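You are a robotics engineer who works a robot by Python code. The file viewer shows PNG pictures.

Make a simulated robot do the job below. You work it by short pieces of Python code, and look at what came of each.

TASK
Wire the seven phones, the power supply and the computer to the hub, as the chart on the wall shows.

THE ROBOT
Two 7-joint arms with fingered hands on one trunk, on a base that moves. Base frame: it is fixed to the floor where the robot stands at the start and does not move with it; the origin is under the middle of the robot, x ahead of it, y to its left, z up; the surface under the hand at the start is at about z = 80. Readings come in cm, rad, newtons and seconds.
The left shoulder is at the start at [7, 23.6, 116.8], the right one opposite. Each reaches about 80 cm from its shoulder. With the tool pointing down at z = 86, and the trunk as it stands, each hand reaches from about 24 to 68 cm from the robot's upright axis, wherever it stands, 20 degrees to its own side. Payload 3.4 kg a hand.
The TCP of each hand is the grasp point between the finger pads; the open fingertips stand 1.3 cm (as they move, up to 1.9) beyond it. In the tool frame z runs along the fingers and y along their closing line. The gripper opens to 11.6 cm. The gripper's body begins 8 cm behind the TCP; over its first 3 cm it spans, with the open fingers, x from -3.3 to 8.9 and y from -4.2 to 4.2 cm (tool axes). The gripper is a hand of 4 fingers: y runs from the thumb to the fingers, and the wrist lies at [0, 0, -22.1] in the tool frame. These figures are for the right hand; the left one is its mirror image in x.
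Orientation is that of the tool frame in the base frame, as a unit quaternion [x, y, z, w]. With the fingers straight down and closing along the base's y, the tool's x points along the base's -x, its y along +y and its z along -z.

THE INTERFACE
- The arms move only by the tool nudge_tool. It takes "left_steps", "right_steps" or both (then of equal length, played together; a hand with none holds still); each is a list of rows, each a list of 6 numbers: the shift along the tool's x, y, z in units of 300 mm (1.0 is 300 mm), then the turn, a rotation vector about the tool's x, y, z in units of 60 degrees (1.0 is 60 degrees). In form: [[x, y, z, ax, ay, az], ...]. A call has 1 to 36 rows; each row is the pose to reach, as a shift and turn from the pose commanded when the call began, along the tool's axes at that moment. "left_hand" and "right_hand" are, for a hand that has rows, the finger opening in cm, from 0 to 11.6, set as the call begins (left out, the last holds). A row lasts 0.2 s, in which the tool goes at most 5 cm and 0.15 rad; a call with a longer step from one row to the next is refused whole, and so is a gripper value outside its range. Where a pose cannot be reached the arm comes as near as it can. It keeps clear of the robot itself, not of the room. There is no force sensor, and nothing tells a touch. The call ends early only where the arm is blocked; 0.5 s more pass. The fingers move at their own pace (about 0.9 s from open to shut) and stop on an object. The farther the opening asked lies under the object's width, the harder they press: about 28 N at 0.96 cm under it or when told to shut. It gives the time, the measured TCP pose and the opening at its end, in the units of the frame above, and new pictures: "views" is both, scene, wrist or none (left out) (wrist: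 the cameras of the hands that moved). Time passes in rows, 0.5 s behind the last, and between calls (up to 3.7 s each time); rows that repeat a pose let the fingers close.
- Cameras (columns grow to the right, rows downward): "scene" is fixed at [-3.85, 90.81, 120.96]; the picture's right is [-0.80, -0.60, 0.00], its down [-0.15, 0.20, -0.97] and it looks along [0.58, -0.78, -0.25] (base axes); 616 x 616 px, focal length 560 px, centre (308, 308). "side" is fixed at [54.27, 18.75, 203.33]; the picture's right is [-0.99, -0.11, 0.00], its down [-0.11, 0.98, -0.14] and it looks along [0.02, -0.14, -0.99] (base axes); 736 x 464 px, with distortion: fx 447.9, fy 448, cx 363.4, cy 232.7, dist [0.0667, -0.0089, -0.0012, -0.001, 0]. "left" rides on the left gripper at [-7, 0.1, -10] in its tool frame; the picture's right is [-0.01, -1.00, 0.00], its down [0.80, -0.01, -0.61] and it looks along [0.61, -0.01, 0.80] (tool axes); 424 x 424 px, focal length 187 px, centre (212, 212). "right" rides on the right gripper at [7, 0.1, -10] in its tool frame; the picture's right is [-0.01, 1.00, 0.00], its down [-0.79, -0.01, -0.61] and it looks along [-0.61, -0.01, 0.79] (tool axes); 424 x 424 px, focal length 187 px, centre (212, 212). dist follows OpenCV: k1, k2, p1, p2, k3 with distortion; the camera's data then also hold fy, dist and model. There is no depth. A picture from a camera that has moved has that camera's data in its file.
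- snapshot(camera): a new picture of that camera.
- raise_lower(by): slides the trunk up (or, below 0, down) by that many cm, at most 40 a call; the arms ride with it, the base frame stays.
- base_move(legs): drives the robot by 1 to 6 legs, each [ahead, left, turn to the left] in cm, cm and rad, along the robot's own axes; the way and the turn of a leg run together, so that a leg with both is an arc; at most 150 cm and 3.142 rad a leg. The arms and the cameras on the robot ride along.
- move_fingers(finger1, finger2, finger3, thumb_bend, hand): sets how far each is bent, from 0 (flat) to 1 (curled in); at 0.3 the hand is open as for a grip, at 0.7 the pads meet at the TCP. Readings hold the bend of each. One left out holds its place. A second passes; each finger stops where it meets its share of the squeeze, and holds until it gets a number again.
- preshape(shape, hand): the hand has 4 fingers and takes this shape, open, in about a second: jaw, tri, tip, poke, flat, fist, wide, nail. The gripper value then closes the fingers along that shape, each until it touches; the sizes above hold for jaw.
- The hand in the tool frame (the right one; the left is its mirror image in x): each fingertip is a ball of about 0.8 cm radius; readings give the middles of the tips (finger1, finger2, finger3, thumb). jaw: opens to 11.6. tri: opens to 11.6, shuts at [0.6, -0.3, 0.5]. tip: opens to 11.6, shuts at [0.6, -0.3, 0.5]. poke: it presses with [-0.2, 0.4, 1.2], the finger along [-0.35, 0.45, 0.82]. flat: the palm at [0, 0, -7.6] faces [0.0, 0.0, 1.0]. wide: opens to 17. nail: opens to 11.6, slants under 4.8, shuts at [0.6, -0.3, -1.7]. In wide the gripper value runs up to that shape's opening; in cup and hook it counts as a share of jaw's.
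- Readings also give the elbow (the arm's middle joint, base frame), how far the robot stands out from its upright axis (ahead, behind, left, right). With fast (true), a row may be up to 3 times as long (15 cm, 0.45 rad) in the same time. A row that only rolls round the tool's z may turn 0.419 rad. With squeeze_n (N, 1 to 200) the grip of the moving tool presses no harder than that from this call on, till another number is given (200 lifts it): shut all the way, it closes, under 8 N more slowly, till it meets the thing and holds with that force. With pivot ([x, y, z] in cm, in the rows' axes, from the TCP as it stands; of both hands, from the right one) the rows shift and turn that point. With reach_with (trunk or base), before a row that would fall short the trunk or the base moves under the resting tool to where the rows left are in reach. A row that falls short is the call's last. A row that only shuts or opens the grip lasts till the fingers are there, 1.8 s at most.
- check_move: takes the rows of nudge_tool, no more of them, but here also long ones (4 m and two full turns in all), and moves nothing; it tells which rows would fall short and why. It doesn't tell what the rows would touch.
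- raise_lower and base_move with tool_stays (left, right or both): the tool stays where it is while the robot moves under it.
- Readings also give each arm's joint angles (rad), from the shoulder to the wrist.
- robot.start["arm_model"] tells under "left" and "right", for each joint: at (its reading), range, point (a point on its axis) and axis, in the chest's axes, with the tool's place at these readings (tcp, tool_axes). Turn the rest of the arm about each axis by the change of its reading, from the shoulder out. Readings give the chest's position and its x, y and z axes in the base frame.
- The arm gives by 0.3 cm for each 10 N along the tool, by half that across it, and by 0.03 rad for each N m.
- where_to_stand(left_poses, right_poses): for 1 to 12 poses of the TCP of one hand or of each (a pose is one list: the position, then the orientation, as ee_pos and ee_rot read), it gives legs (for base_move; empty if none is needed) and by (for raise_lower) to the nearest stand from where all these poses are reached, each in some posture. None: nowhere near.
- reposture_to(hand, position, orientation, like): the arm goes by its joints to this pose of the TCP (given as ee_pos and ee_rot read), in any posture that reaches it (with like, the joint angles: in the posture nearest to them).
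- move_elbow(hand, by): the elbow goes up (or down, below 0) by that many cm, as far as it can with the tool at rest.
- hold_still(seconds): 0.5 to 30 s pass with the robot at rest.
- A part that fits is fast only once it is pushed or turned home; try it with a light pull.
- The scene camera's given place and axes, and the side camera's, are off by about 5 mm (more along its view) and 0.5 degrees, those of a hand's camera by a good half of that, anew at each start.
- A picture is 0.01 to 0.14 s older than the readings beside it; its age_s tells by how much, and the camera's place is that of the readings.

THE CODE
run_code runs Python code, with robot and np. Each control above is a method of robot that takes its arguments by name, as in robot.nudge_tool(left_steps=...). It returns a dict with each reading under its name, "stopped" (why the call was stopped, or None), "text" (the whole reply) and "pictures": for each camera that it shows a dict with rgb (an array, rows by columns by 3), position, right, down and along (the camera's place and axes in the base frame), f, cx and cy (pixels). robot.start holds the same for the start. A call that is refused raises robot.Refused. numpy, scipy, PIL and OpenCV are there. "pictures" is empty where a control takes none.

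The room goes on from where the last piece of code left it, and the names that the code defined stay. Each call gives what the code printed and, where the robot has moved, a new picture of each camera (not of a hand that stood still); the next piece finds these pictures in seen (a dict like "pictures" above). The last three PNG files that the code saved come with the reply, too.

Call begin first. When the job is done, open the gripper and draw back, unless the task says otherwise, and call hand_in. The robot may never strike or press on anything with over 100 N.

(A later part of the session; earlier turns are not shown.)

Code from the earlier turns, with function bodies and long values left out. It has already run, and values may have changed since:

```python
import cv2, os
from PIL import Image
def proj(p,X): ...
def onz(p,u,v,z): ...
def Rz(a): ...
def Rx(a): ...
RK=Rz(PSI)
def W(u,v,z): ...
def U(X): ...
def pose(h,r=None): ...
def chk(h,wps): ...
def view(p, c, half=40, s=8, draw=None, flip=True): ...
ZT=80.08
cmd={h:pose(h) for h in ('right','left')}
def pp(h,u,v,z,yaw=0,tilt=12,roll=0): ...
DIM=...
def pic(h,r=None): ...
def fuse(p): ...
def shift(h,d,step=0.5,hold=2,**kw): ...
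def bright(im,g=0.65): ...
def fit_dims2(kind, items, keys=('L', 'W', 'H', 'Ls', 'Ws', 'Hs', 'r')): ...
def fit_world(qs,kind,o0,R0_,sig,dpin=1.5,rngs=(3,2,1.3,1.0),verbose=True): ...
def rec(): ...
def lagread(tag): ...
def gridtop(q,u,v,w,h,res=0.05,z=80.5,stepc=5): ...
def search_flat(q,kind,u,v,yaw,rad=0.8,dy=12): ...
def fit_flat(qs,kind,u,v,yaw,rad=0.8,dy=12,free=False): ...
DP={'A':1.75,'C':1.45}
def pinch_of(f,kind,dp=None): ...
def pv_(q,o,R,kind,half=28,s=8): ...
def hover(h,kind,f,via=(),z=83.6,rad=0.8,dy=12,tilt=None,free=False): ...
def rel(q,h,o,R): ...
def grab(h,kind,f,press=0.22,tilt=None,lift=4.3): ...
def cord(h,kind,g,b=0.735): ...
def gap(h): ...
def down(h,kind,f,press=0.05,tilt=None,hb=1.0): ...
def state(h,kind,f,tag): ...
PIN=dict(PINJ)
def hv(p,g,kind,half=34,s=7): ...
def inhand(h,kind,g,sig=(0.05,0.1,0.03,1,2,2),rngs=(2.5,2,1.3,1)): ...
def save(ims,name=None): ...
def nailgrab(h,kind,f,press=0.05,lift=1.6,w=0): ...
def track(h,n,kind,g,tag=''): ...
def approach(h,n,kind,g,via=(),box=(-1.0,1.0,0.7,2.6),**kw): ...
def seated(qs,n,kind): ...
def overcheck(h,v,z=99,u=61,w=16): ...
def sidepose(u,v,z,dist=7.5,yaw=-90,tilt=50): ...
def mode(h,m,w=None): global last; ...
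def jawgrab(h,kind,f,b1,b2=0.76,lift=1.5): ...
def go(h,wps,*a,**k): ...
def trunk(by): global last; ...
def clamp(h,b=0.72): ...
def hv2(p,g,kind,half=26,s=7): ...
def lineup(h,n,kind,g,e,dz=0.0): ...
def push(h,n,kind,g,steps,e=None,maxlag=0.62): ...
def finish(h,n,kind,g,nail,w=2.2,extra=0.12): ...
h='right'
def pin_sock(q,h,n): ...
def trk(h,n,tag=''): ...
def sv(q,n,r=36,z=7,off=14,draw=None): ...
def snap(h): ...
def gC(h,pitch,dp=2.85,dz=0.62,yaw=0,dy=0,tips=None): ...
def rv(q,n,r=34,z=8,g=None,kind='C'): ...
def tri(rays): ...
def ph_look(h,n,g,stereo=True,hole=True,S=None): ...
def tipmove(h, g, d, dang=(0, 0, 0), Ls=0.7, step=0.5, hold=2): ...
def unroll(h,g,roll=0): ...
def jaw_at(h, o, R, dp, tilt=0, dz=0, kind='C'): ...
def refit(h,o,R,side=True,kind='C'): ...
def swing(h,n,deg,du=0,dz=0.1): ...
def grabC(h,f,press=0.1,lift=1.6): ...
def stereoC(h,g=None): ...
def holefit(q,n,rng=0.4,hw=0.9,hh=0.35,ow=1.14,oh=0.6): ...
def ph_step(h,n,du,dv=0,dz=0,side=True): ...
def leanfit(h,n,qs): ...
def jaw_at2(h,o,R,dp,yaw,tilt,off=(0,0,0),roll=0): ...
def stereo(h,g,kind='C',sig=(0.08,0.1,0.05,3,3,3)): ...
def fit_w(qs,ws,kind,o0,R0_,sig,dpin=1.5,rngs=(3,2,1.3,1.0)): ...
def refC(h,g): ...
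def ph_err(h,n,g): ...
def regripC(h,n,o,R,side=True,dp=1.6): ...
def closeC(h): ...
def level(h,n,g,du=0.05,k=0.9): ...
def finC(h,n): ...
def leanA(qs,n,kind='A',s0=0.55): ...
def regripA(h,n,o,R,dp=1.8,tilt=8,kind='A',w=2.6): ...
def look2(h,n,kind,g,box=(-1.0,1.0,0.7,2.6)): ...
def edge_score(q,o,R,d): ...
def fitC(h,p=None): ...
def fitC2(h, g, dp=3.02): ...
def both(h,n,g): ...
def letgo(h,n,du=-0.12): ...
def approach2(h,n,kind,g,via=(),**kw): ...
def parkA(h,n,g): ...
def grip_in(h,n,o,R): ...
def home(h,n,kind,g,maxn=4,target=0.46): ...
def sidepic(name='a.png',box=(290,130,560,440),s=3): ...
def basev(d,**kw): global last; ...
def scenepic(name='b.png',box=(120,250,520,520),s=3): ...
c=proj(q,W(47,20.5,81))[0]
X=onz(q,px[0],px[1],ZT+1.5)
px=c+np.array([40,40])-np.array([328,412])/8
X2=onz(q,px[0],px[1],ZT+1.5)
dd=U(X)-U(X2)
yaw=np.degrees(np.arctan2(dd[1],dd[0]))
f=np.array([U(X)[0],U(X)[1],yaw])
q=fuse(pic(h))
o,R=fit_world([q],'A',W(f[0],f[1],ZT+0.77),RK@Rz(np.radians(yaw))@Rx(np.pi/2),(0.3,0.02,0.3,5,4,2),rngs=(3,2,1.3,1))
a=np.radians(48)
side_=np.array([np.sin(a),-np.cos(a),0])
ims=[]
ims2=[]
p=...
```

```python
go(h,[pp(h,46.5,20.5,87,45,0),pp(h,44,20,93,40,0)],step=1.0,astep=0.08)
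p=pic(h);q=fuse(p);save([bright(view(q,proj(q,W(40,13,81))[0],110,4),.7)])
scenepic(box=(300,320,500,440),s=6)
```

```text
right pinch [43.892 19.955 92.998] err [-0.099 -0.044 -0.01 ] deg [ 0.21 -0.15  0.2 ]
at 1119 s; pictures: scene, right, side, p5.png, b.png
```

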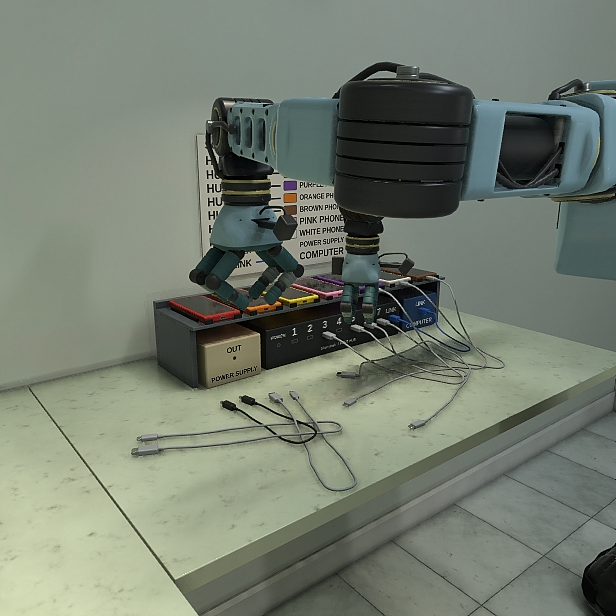

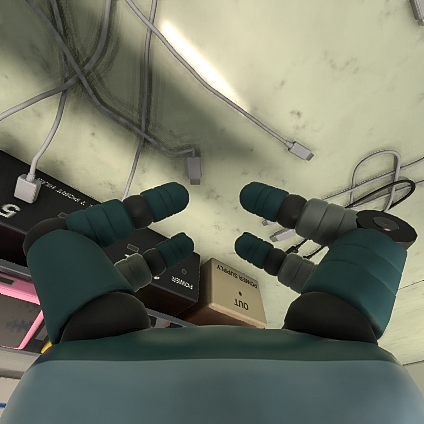

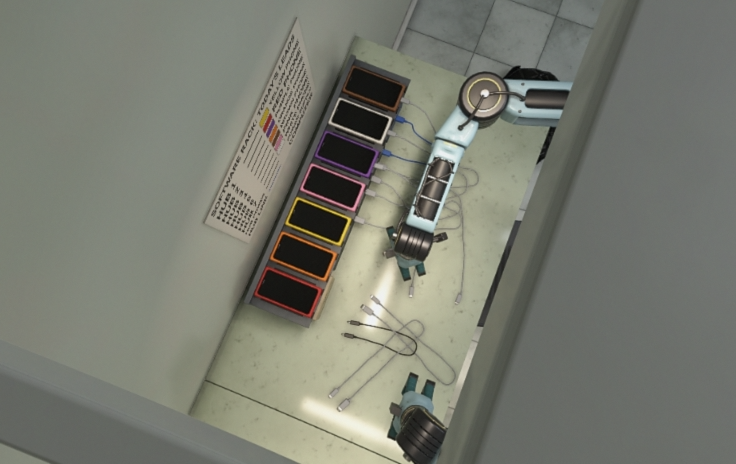

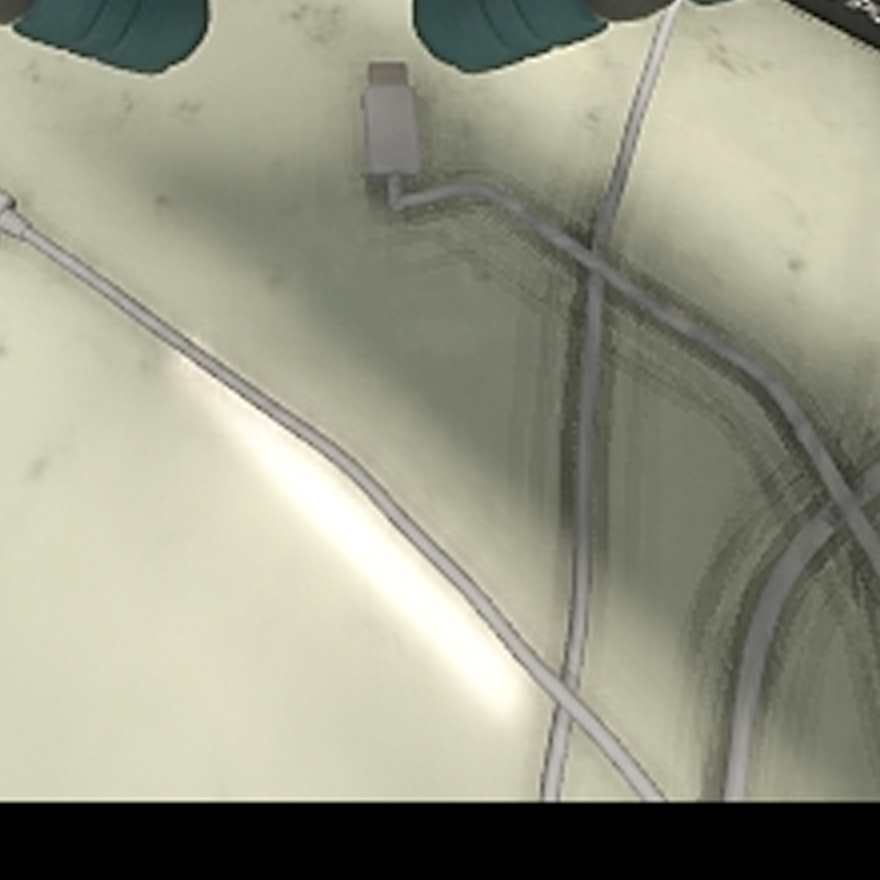

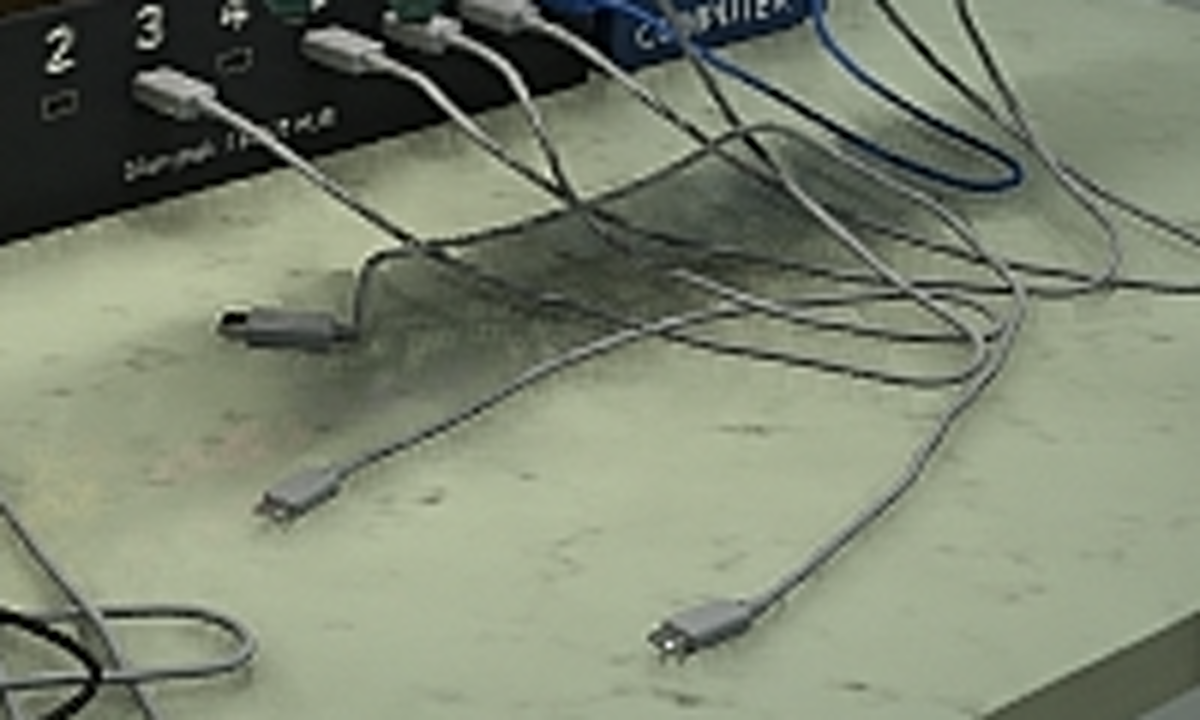

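```python
c=proj(q,W(40,13,81))[0]
px=c+110-np.array([388,88])/4;X=U(onz(q,px[0],px[1],ZT+0.88))
px=c+110-np.array([393,172])/4;X2=U(onz(q,px[0],px[1],ZT+0.88));dd=X-X2
f=np.array([X[0],X[1],np.degrees(np.arctan2(dd[1],dd[0]))]);print(f)
f=hover(h,'A',f,z=84,tilt=0,rad=0.5,dy=9)
```

```text
[46.374 19.214 39.761]
right pinch [44.907 17.965 83.96 ] err [-0.122 -0.129 -0.04 ] deg [ 0.    0.   -0.04]
plug [46.49 19.18 39.29] moved [ 0.12 -0.03 -0.47]
at 1120 s; pictures: scene, right, side, p6.png
```

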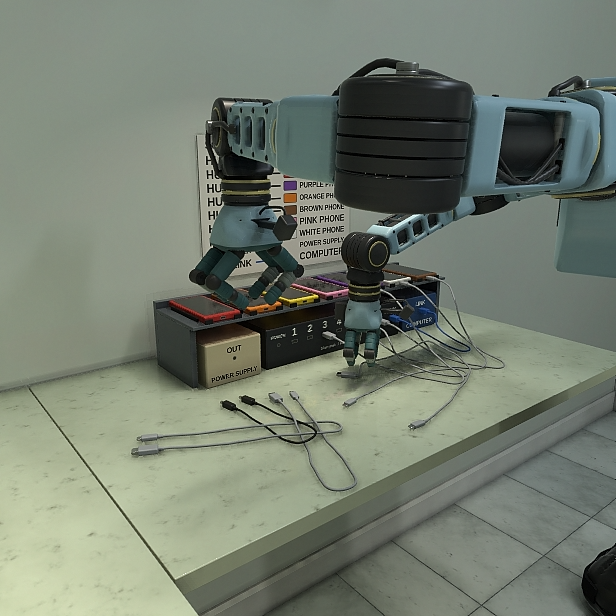

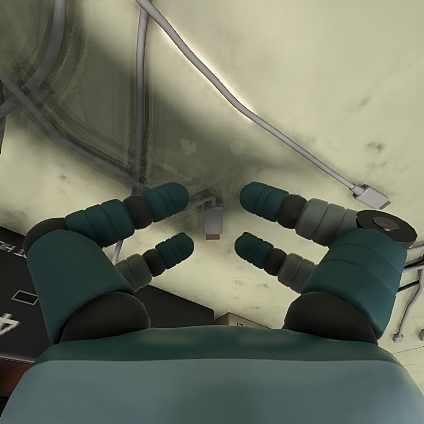

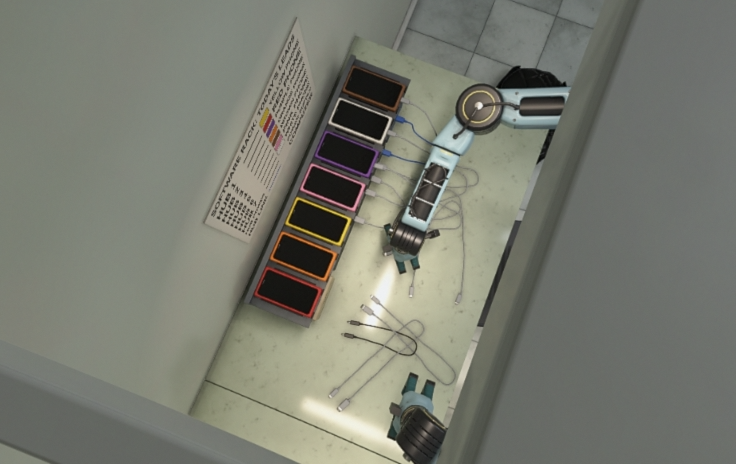

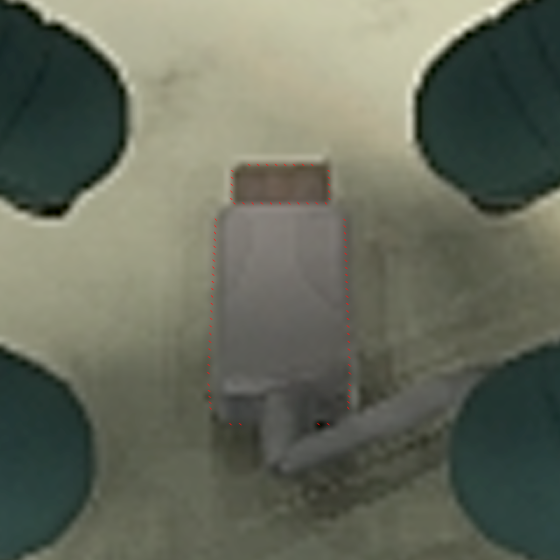

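```python
g,ims=nailgrab(h,'A',f,press=0.12,lift=0.6);save(ims)
```

```text
pinch in plug frame [-1.84  0.07  1.2 ] yaw 41.5
down [-1.64  0.07  0.49] read-cmd z 0.23
shut [ 1.44 -1.85 -1.43 -1.86] [ 0.65 -1.57 -0.43 -1.61]
in hand: shift [-0.143  0.111  0.175] roll,pitch,yaw [-1.1  3.5 -2.3] n 54 med px 0.16
  pinch in plug [-1.51 -0.04  0.5 ] gaps 1.27 -0.52 pitch in hand 3.5
at 1126 s; pictures: scene, right, side, p0.png
```

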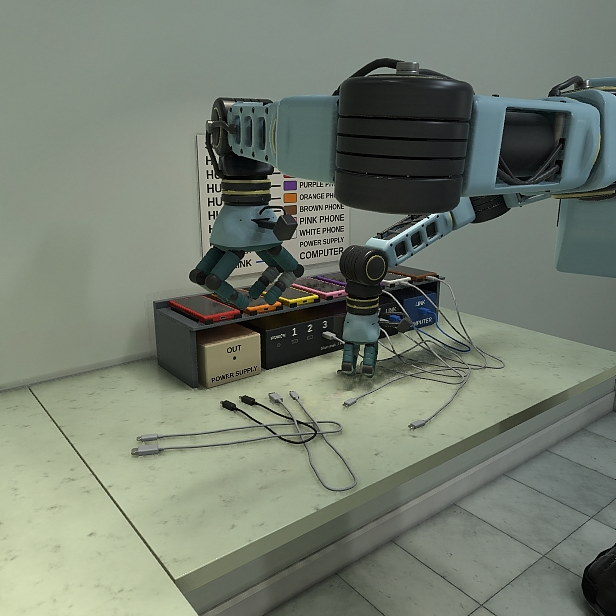

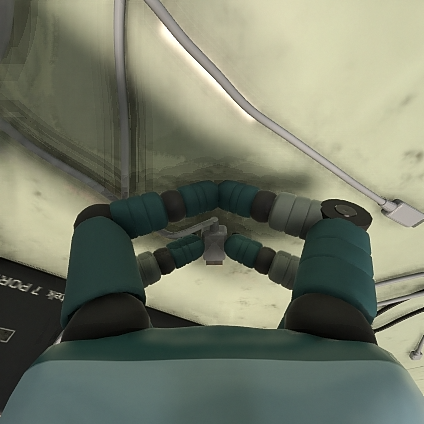

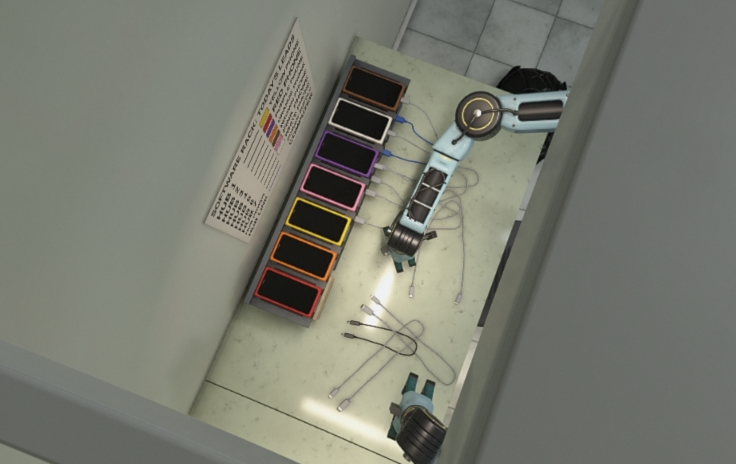

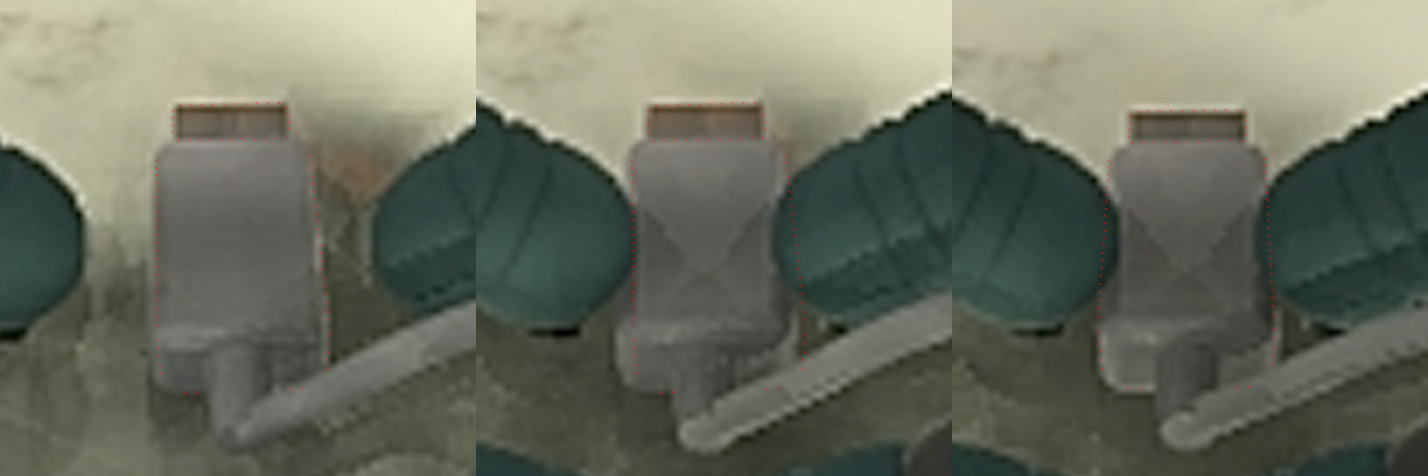

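```python
a=U(cmd[h][0]+cmd[h][1]@PIN[h]);print(a)
wps=[pp(h,45.5,21,a[2],60,0),pp(h,46,24.5,a[2],72,0)]
print(chk(h,wps));go(h,wps,step=0.5,astep=0.05)
g,im=inhand(h,'A',g);save([im]);scenepic(box=(290,320,490,440),s=6)
```

```text
[45.218 18.078 81.376]
every row is in reach
right fingertips at the last pose, as now bent (base frame): [[48.2, 8.6, 81.2], [49.7, 12.2, 81.4], [52.0, 10.6, 81.4], [49.1, 8.0, 81.2]]
right pinch [46.088 24.416 81.387] err [ 0.083 -0.085  0.014] deg [0.01 0.32 0.16]
in hand: shift [-0.059 -0.011 -0.005] roll,pitch,yaw [ 0.9 -0.3  0.6] n 52 med px 0.21
  pinch in plug [-1.45 -0.02  0.5 ] gaps 1.27 -0.52 pitch in hand 3.2
at 1130 s; pictures: scene, right, side, p1.png, b.png
```

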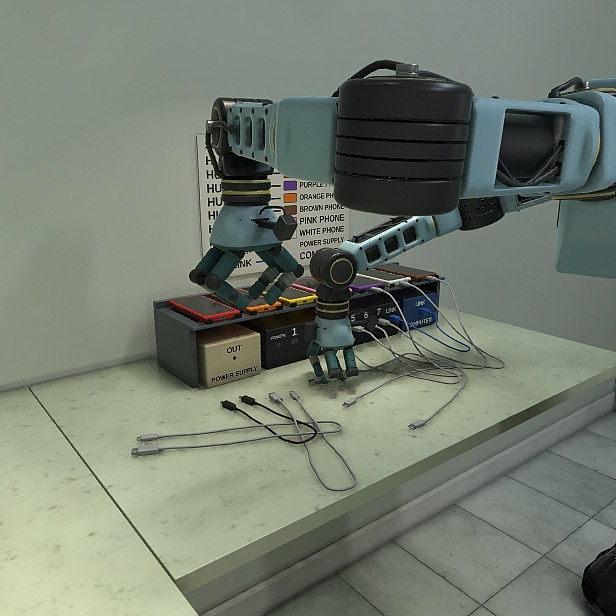

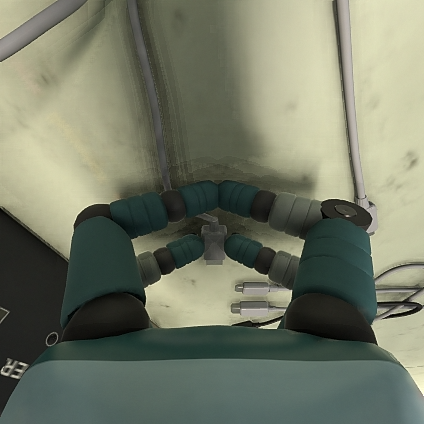

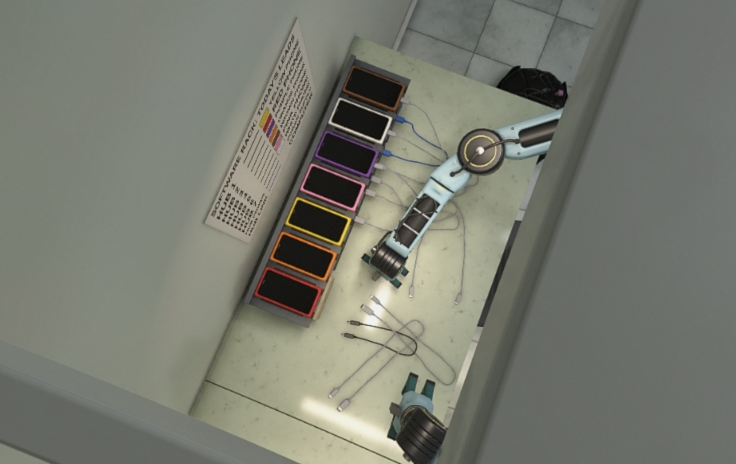

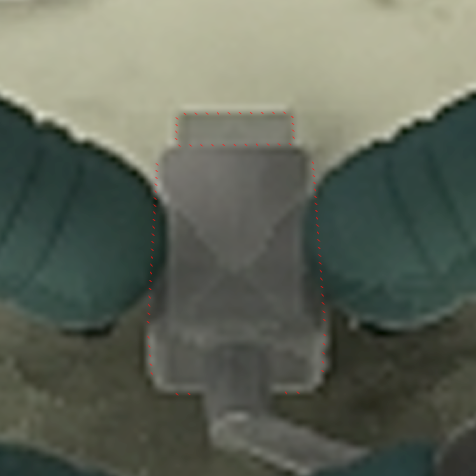

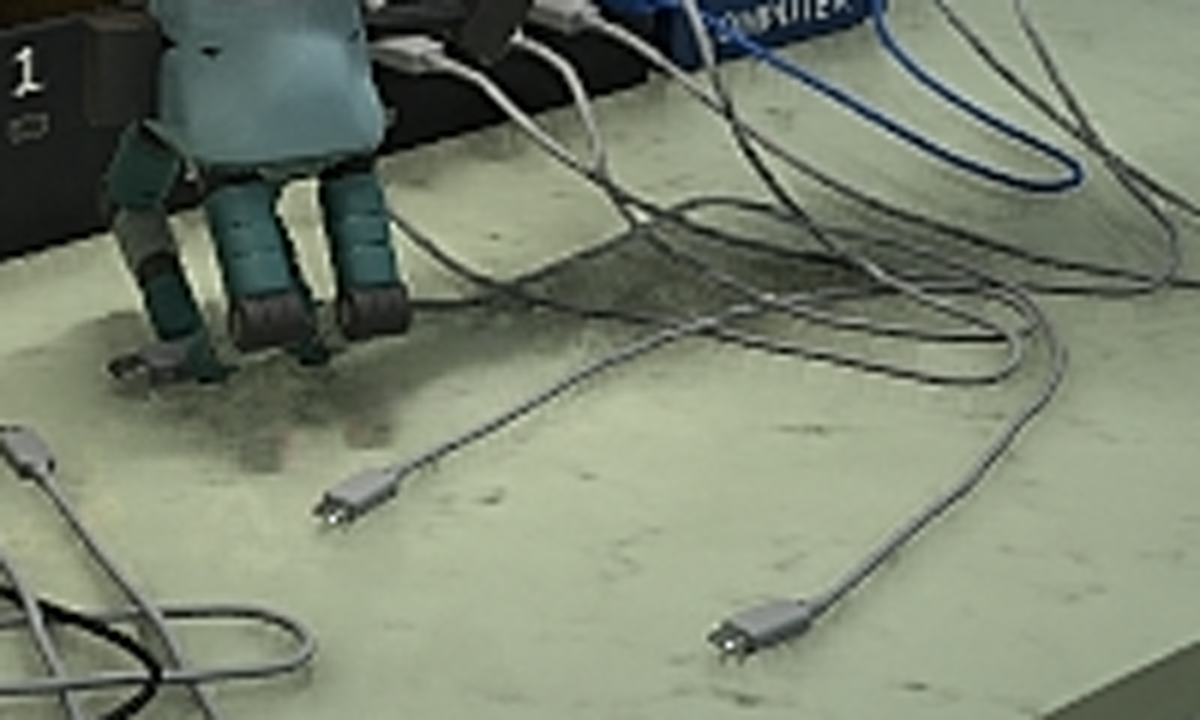

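```python
n='1';DP['A']=1.5
go(h,[pp(h,47.5,24.5,82.5,40,0),pp(h,50,23.5,84.5,10,0)],step=0.6,astep=0.06)
g,im0=inhand(h,'A',g)
g,e,im=approach2(h,n,'A',g);save([im0,im])
```

```text
right pinch [50.064 23.56  84.496] err [0.061 0.055 0.   ] deg [0.2  0.16 0.33]
in hand: shift [ 0.036 -0.002  0.   ] roll,pitch,yaw [-0.5  2.1 -0.2] n 57 med px 0.1
  pinch in plug [-1.51 -0.03  0.5 ] gaps 1.27 -0.52 pitch in hand 5.2
right pinch [54.1   22.184 85.266] err [0.024 0.139 0.091] deg [ 0.01 -0.01 -0.11]
in hand: shift [-0.002 -0.001 -0.001] roll,pitch,yaw [ 0.1 -0.4  0.3] n 52 med px 0.21
  gaps 1.27 -0.52 pinch in plug [-1.5  -0.03  0.51]
 tip vs 1: seen [-1.29  0.14  0.09] read [-1.29  0.11  0.09] cmd [-1.3   0.04  0.04] ang [ 0.1 -0.4  0.2] r2 0.94
at 1137 s; pictures: scene, right, side, p2.png
```

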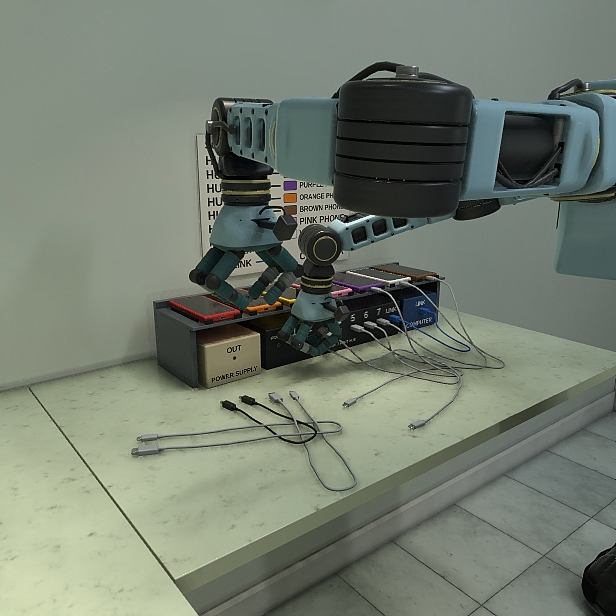

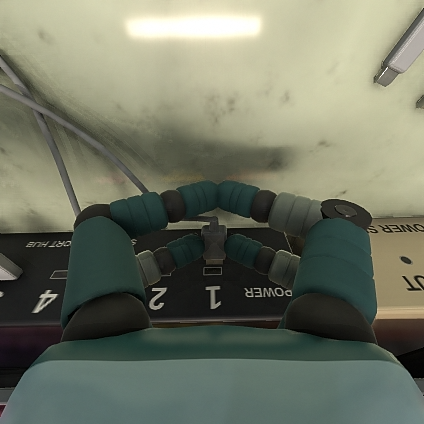

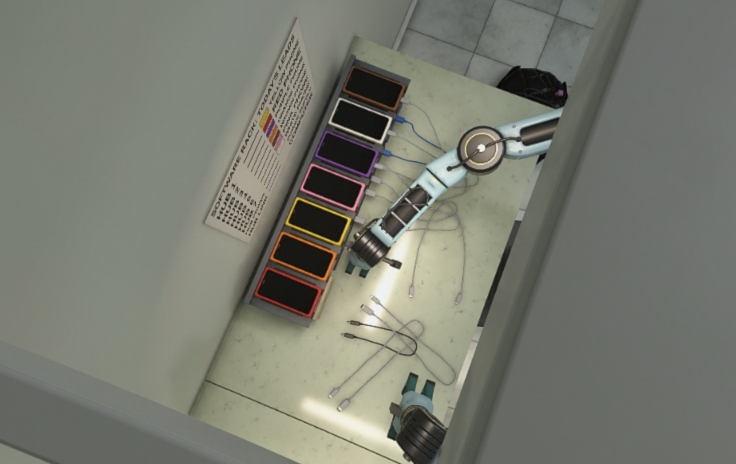

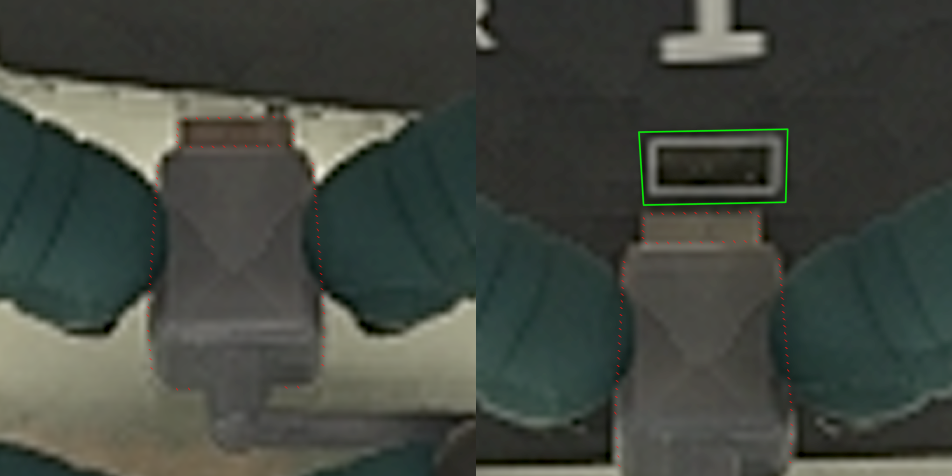

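```python
e,im=lineup(h,n,'A',g,e,0.03)
ims=[im]+push(h,n,'A',g,(0.3,0.17),e);save(ims)
```

```text
gap tip seen [-0.66 -0.12  0.01] cmd [-0.61 -0.1  -0.03] lag [ 0.05  0.02 -0.04] m 0.99
gap tip seen [-0.12 -0.01  0.03] cmd [-0.15 -0.   -0.01] lag [-0.03  0.   -0.04] m 0.98
push tip seen [ 0.23  0.   -0.03] cmd [ 0.15  0.   -0.01] lag [-0.08 -0.    0.01] m 0.97
push tip seen [ 0.42 -0.09 -0.03] cmd [ 0.32  0.   -0.01] lag [-0.1   0.09  0.02] m 0.99
at 1140 s; pictures: scene, right, side, p3.png
```

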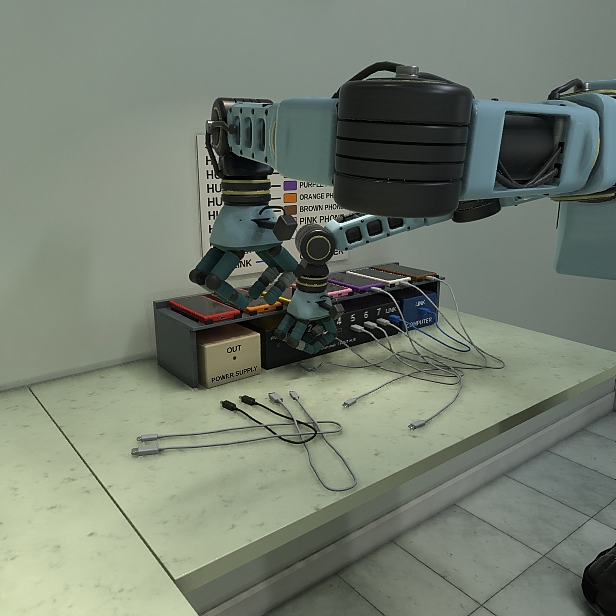

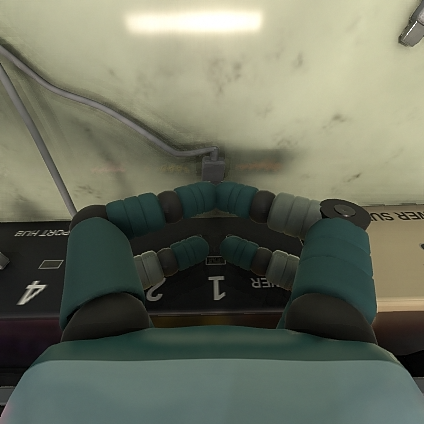

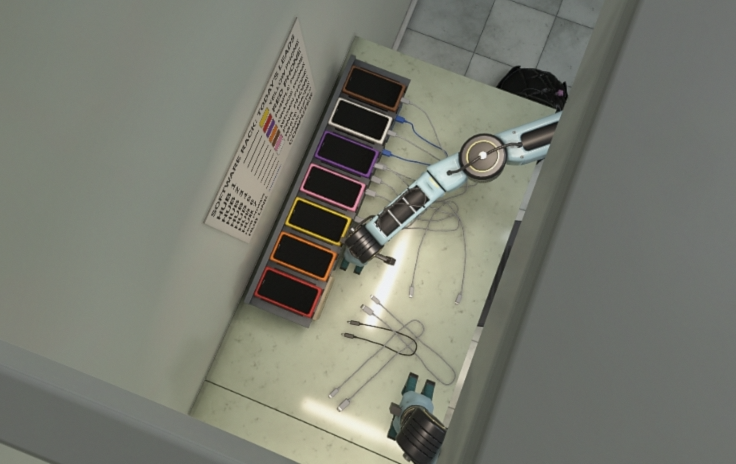

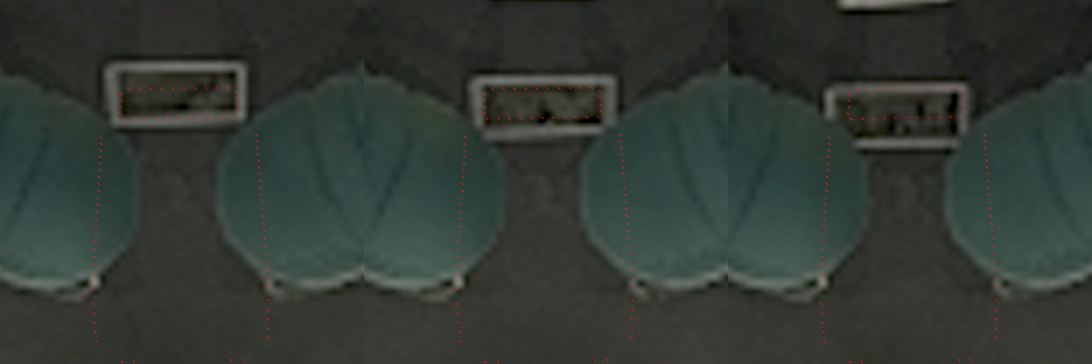

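```python
shift(h,[-2.5,0,0.5],step=0.7)
shift(h,[0,0,0],w=2.6,hold=5)
go(h,pp(h,51.5,22.5,86.5,0,0),step=0.7)
q=fuse(pic(h));Image.fromarray(bright(gridtop(q,51,20,20,14,0.025),.7)).save('a.png');scenepic(box=(270,310,490,440),s=5)
```

```text
right pinch [51.691 22.512 86.58 ] err [0.191 0.009 0.08 ] deg [0.   0.   0.09]
at 1145 s; pictures: scene, right, side, a.png, b.png
```

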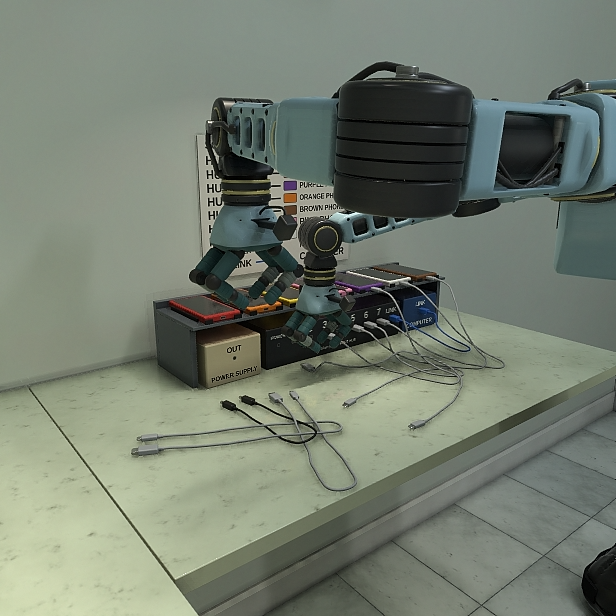

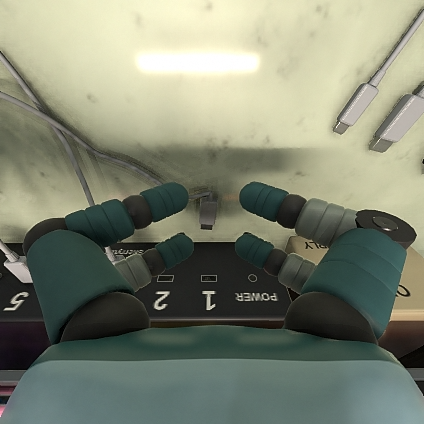

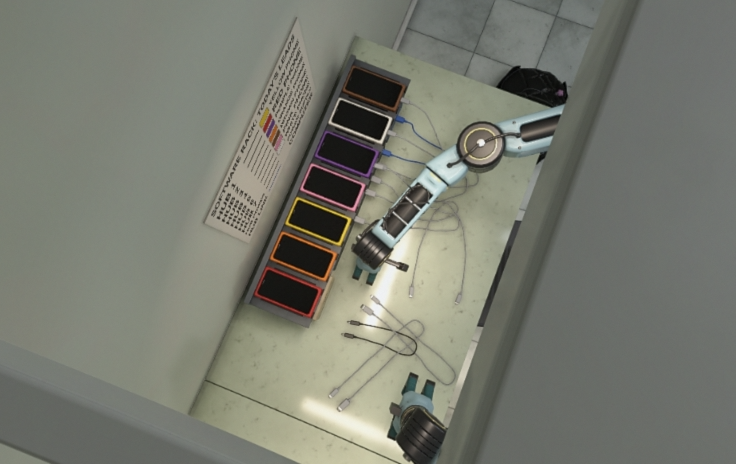

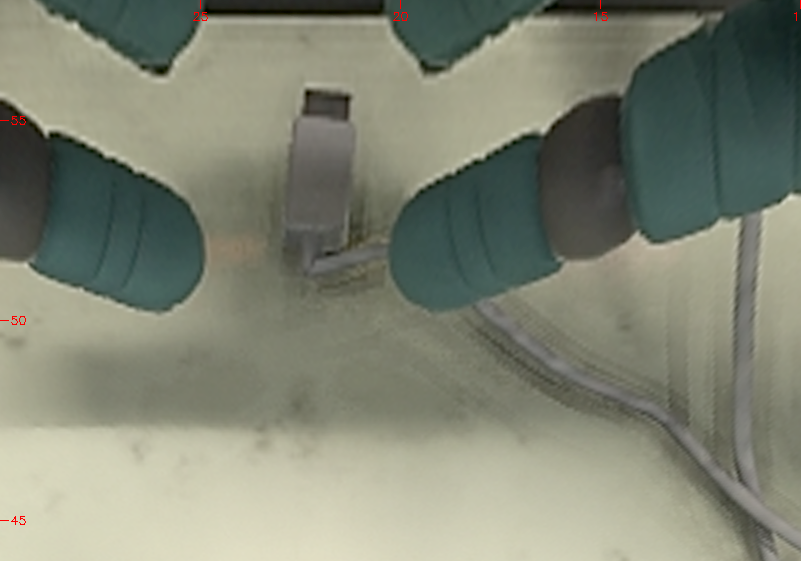

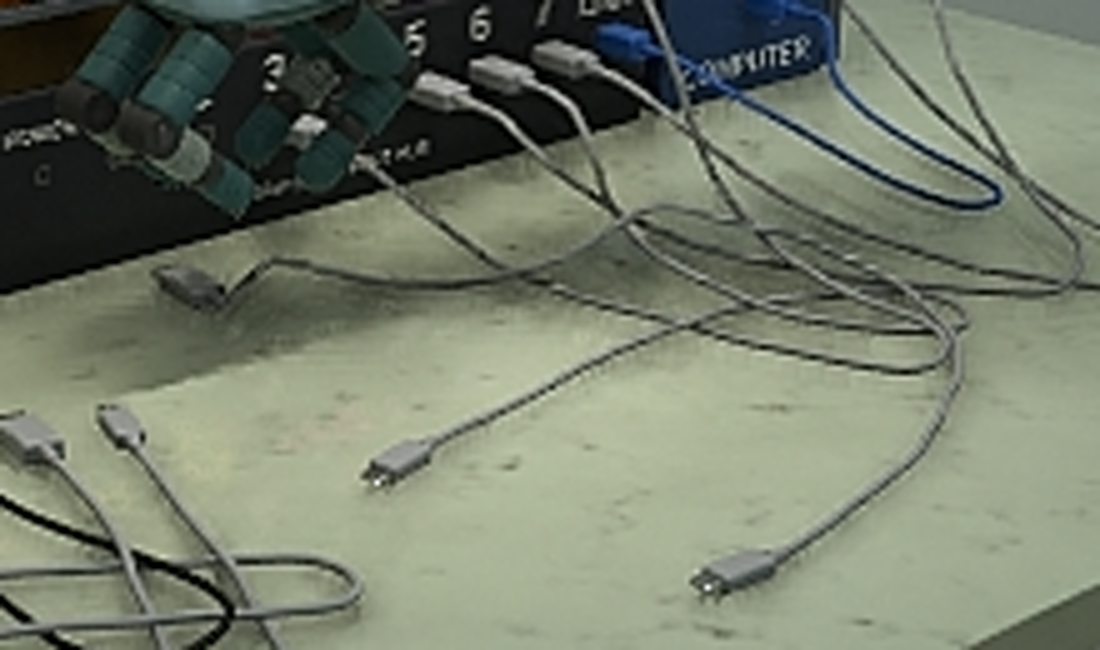

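```python
DP['A']=1.8
f=np.array([54.8,21.85,-4.0])
go(h,pp(h,*pinch_of(f,'A'),83.5,f[2],0),step=0.7)
q=fuse(pic(h));f,(o,R)=fit_flat([q],'A',*f,rad=0.5,dy=6);print(f);im0=pv_(q,o,R,'A',34,7)
g,ims=nailgrab(h,'A',f,press=0.15,lift=1.0);save([im0]+ims)
```

```text
right pinch [52.938 21.982 83.502] err [-0.074  0.001  0.01 ] deg [0.09 0.24 0.26]
[54.616 21.935 -5.185]
pinch in plug frame [-1.9   0.21  1.32] yaw -4.5
!! ["right hand out of reach, approached as far as the arm can: row 4 (row 4: the arm would meet the robot's body; short by 0.3 cm and 0.0 rad)"]
Traceback (most recent call last):
  File "code229", line 5, in <module>
    g,ims=nailgrab(h,'A',f,press=0.15,lift=1.0);save([im0]+ims)
          ~~~~~~~~^^^^^^^^^^^^^^^^^^^^^^^^^^^^^
  File "code64", line 4, in nailgrab
    f3,im=down(h,kind,f,press=press,tilt=0,hb=0.8)
          ~~~~^^^^^^^^^^^^^^^^^^^^^^^^^^^^^^^^^^^^
  File "code52", line 13, in down
    go(h,[(t+d+[0,0,dz+0.3],Rc),(t+d+[0,0,dz-press],Rc)],step=0.3,quiet=True,blend=0)
    ~~^^^^^^^^^^^^^^^^^^^^^^^^^^^^^^^^^^^^^^^^^^^^^^^^^^^^^^^^^^^^^^^^^^^^^^^^^^^^^^^
  File "code78", line 5, in go
    if r['bad']: raise RuntimeError('move fell short')
                 ^^^^^^^^^^^^^^^^^^^^^^^^^^^^^^^^^^^^^
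RuntimeError: move fell short
at 1149 s; pictures: scene, right, side
```

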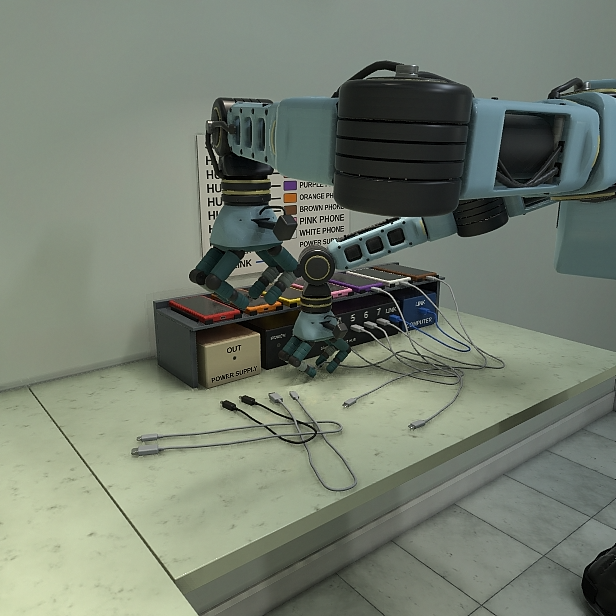

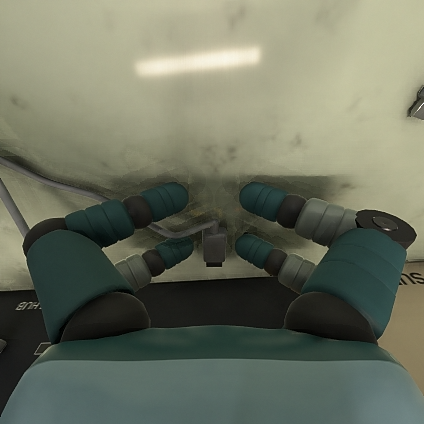

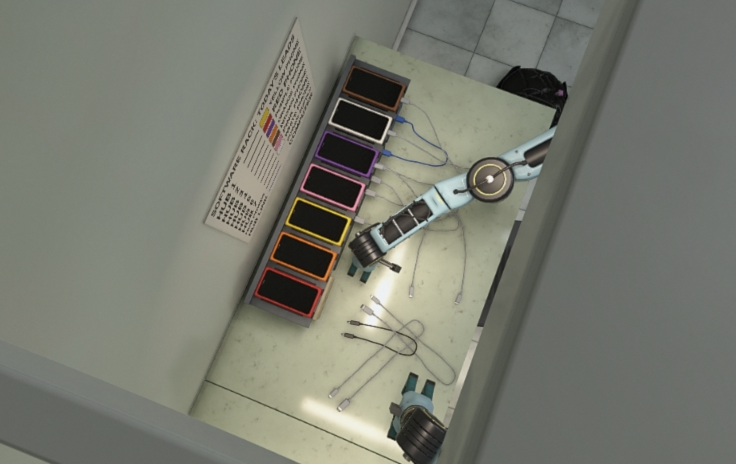

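```python
cmd[h]=pose(h)
go(h,[pp(h,52.5,22,84,-4,0),pp(h,47,18,93,-4,0)],step=1.0)
basev(17)
wps=[pp(h,49,22,90,-4,0),pp(h,*pinch_of(f,'A'),86,f[2],0),pp(h,*pinch_of(f,'A'),83.5,f[2],0)]
print(chk(h,wps+[pp(h,*pinch_of(f,'A'),80.6,f[2],0)]))
go(h,wps,step=1.5)
q=fuse(pic(h));f,(o,R)=fit_flat([q],'A',*f,rad=0.6,dy=6);print(f);save([pv_(q,o,R,'A',40,7)])
```

```text
right pinch [46.796 17.555 92.918] err [-0.197 -0.444 -0.09 ] deg [-0.09 -0.24 -0.1 ]
base [  0.61  20.69 122.25] None
every row is in reach
right fingertips at the last pose, as now bent (base frame): [[54.0, 10.3, 80.7], [57.6, 8.9, 80.7], [56.1, 5.0, 80.7], [52.5, 6.3, 80.6]]
right pinch [52.858 21.931 83.489] err [ 0.024 -0.173  0.   ] deg [-0.03  0.34  0.16]
[54.783 21.839 -4.759]
at 1159 s; pictures: scene, right, left, side, p4.png
```

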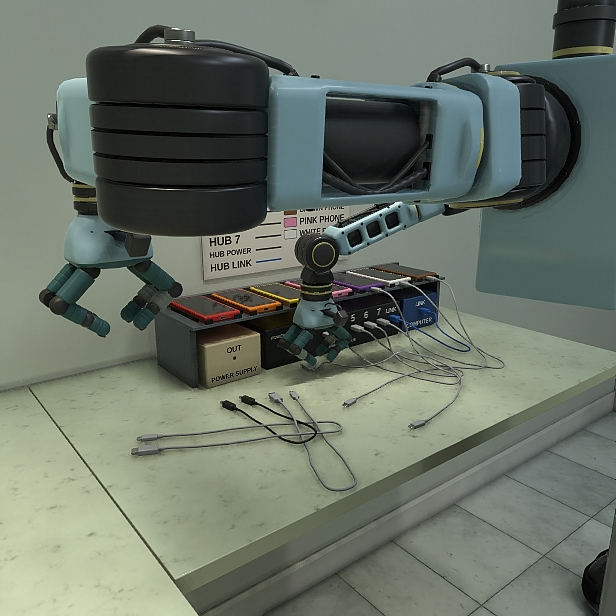

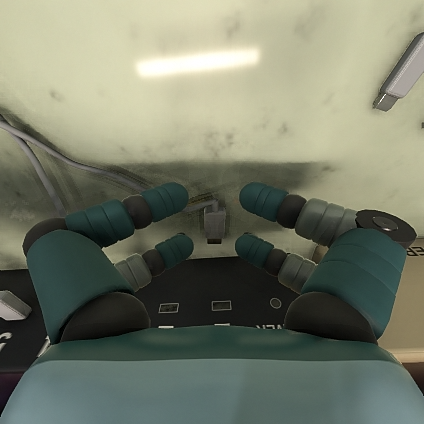

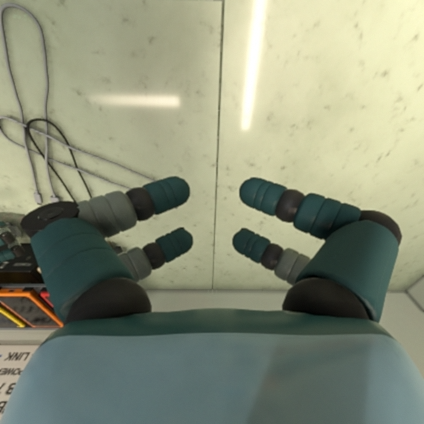

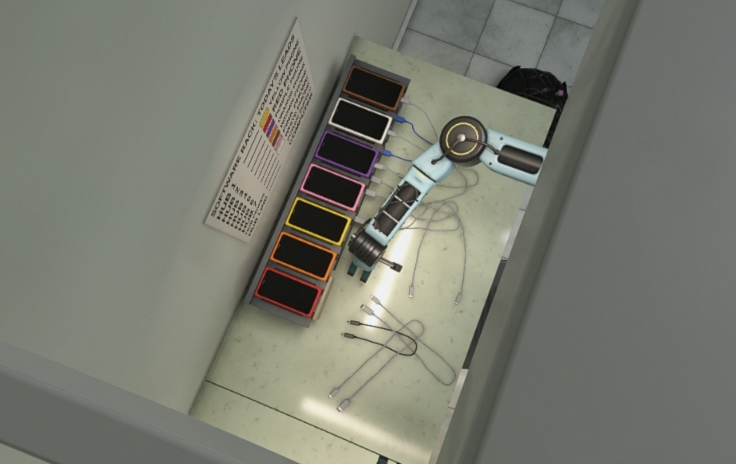

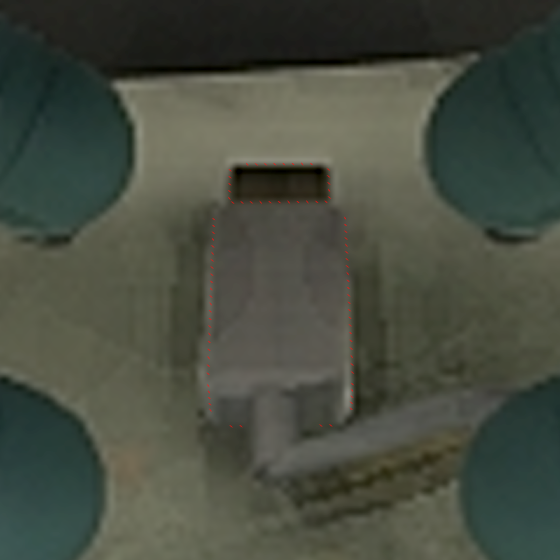

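```python
g,ims=nailgrab(h,'A',f,press=0.15,lift=1.0);save(ims)
```

```text
pinch in plug frame [-1.7  -0.19  1.17] yaw -5.2
down [-1.85  0.03  0.31] read-cmd z 0.07
shut [ 1.47 -1.79 -1.41 -1.78] [ 0.6  -1.89 -0.71 -1.91]
in hand: shift [-0.124  0.076  0.172] roll,pitch,yaw [-0.4  3.6 -0.9] n 58 med px 0.11
  pinch in plug [-1.71 -0.05  0.24] gaps 1.21 -0.34 pitch in hand 3.4
at 1164 s; pictures: scene, right, side, p5.png
```

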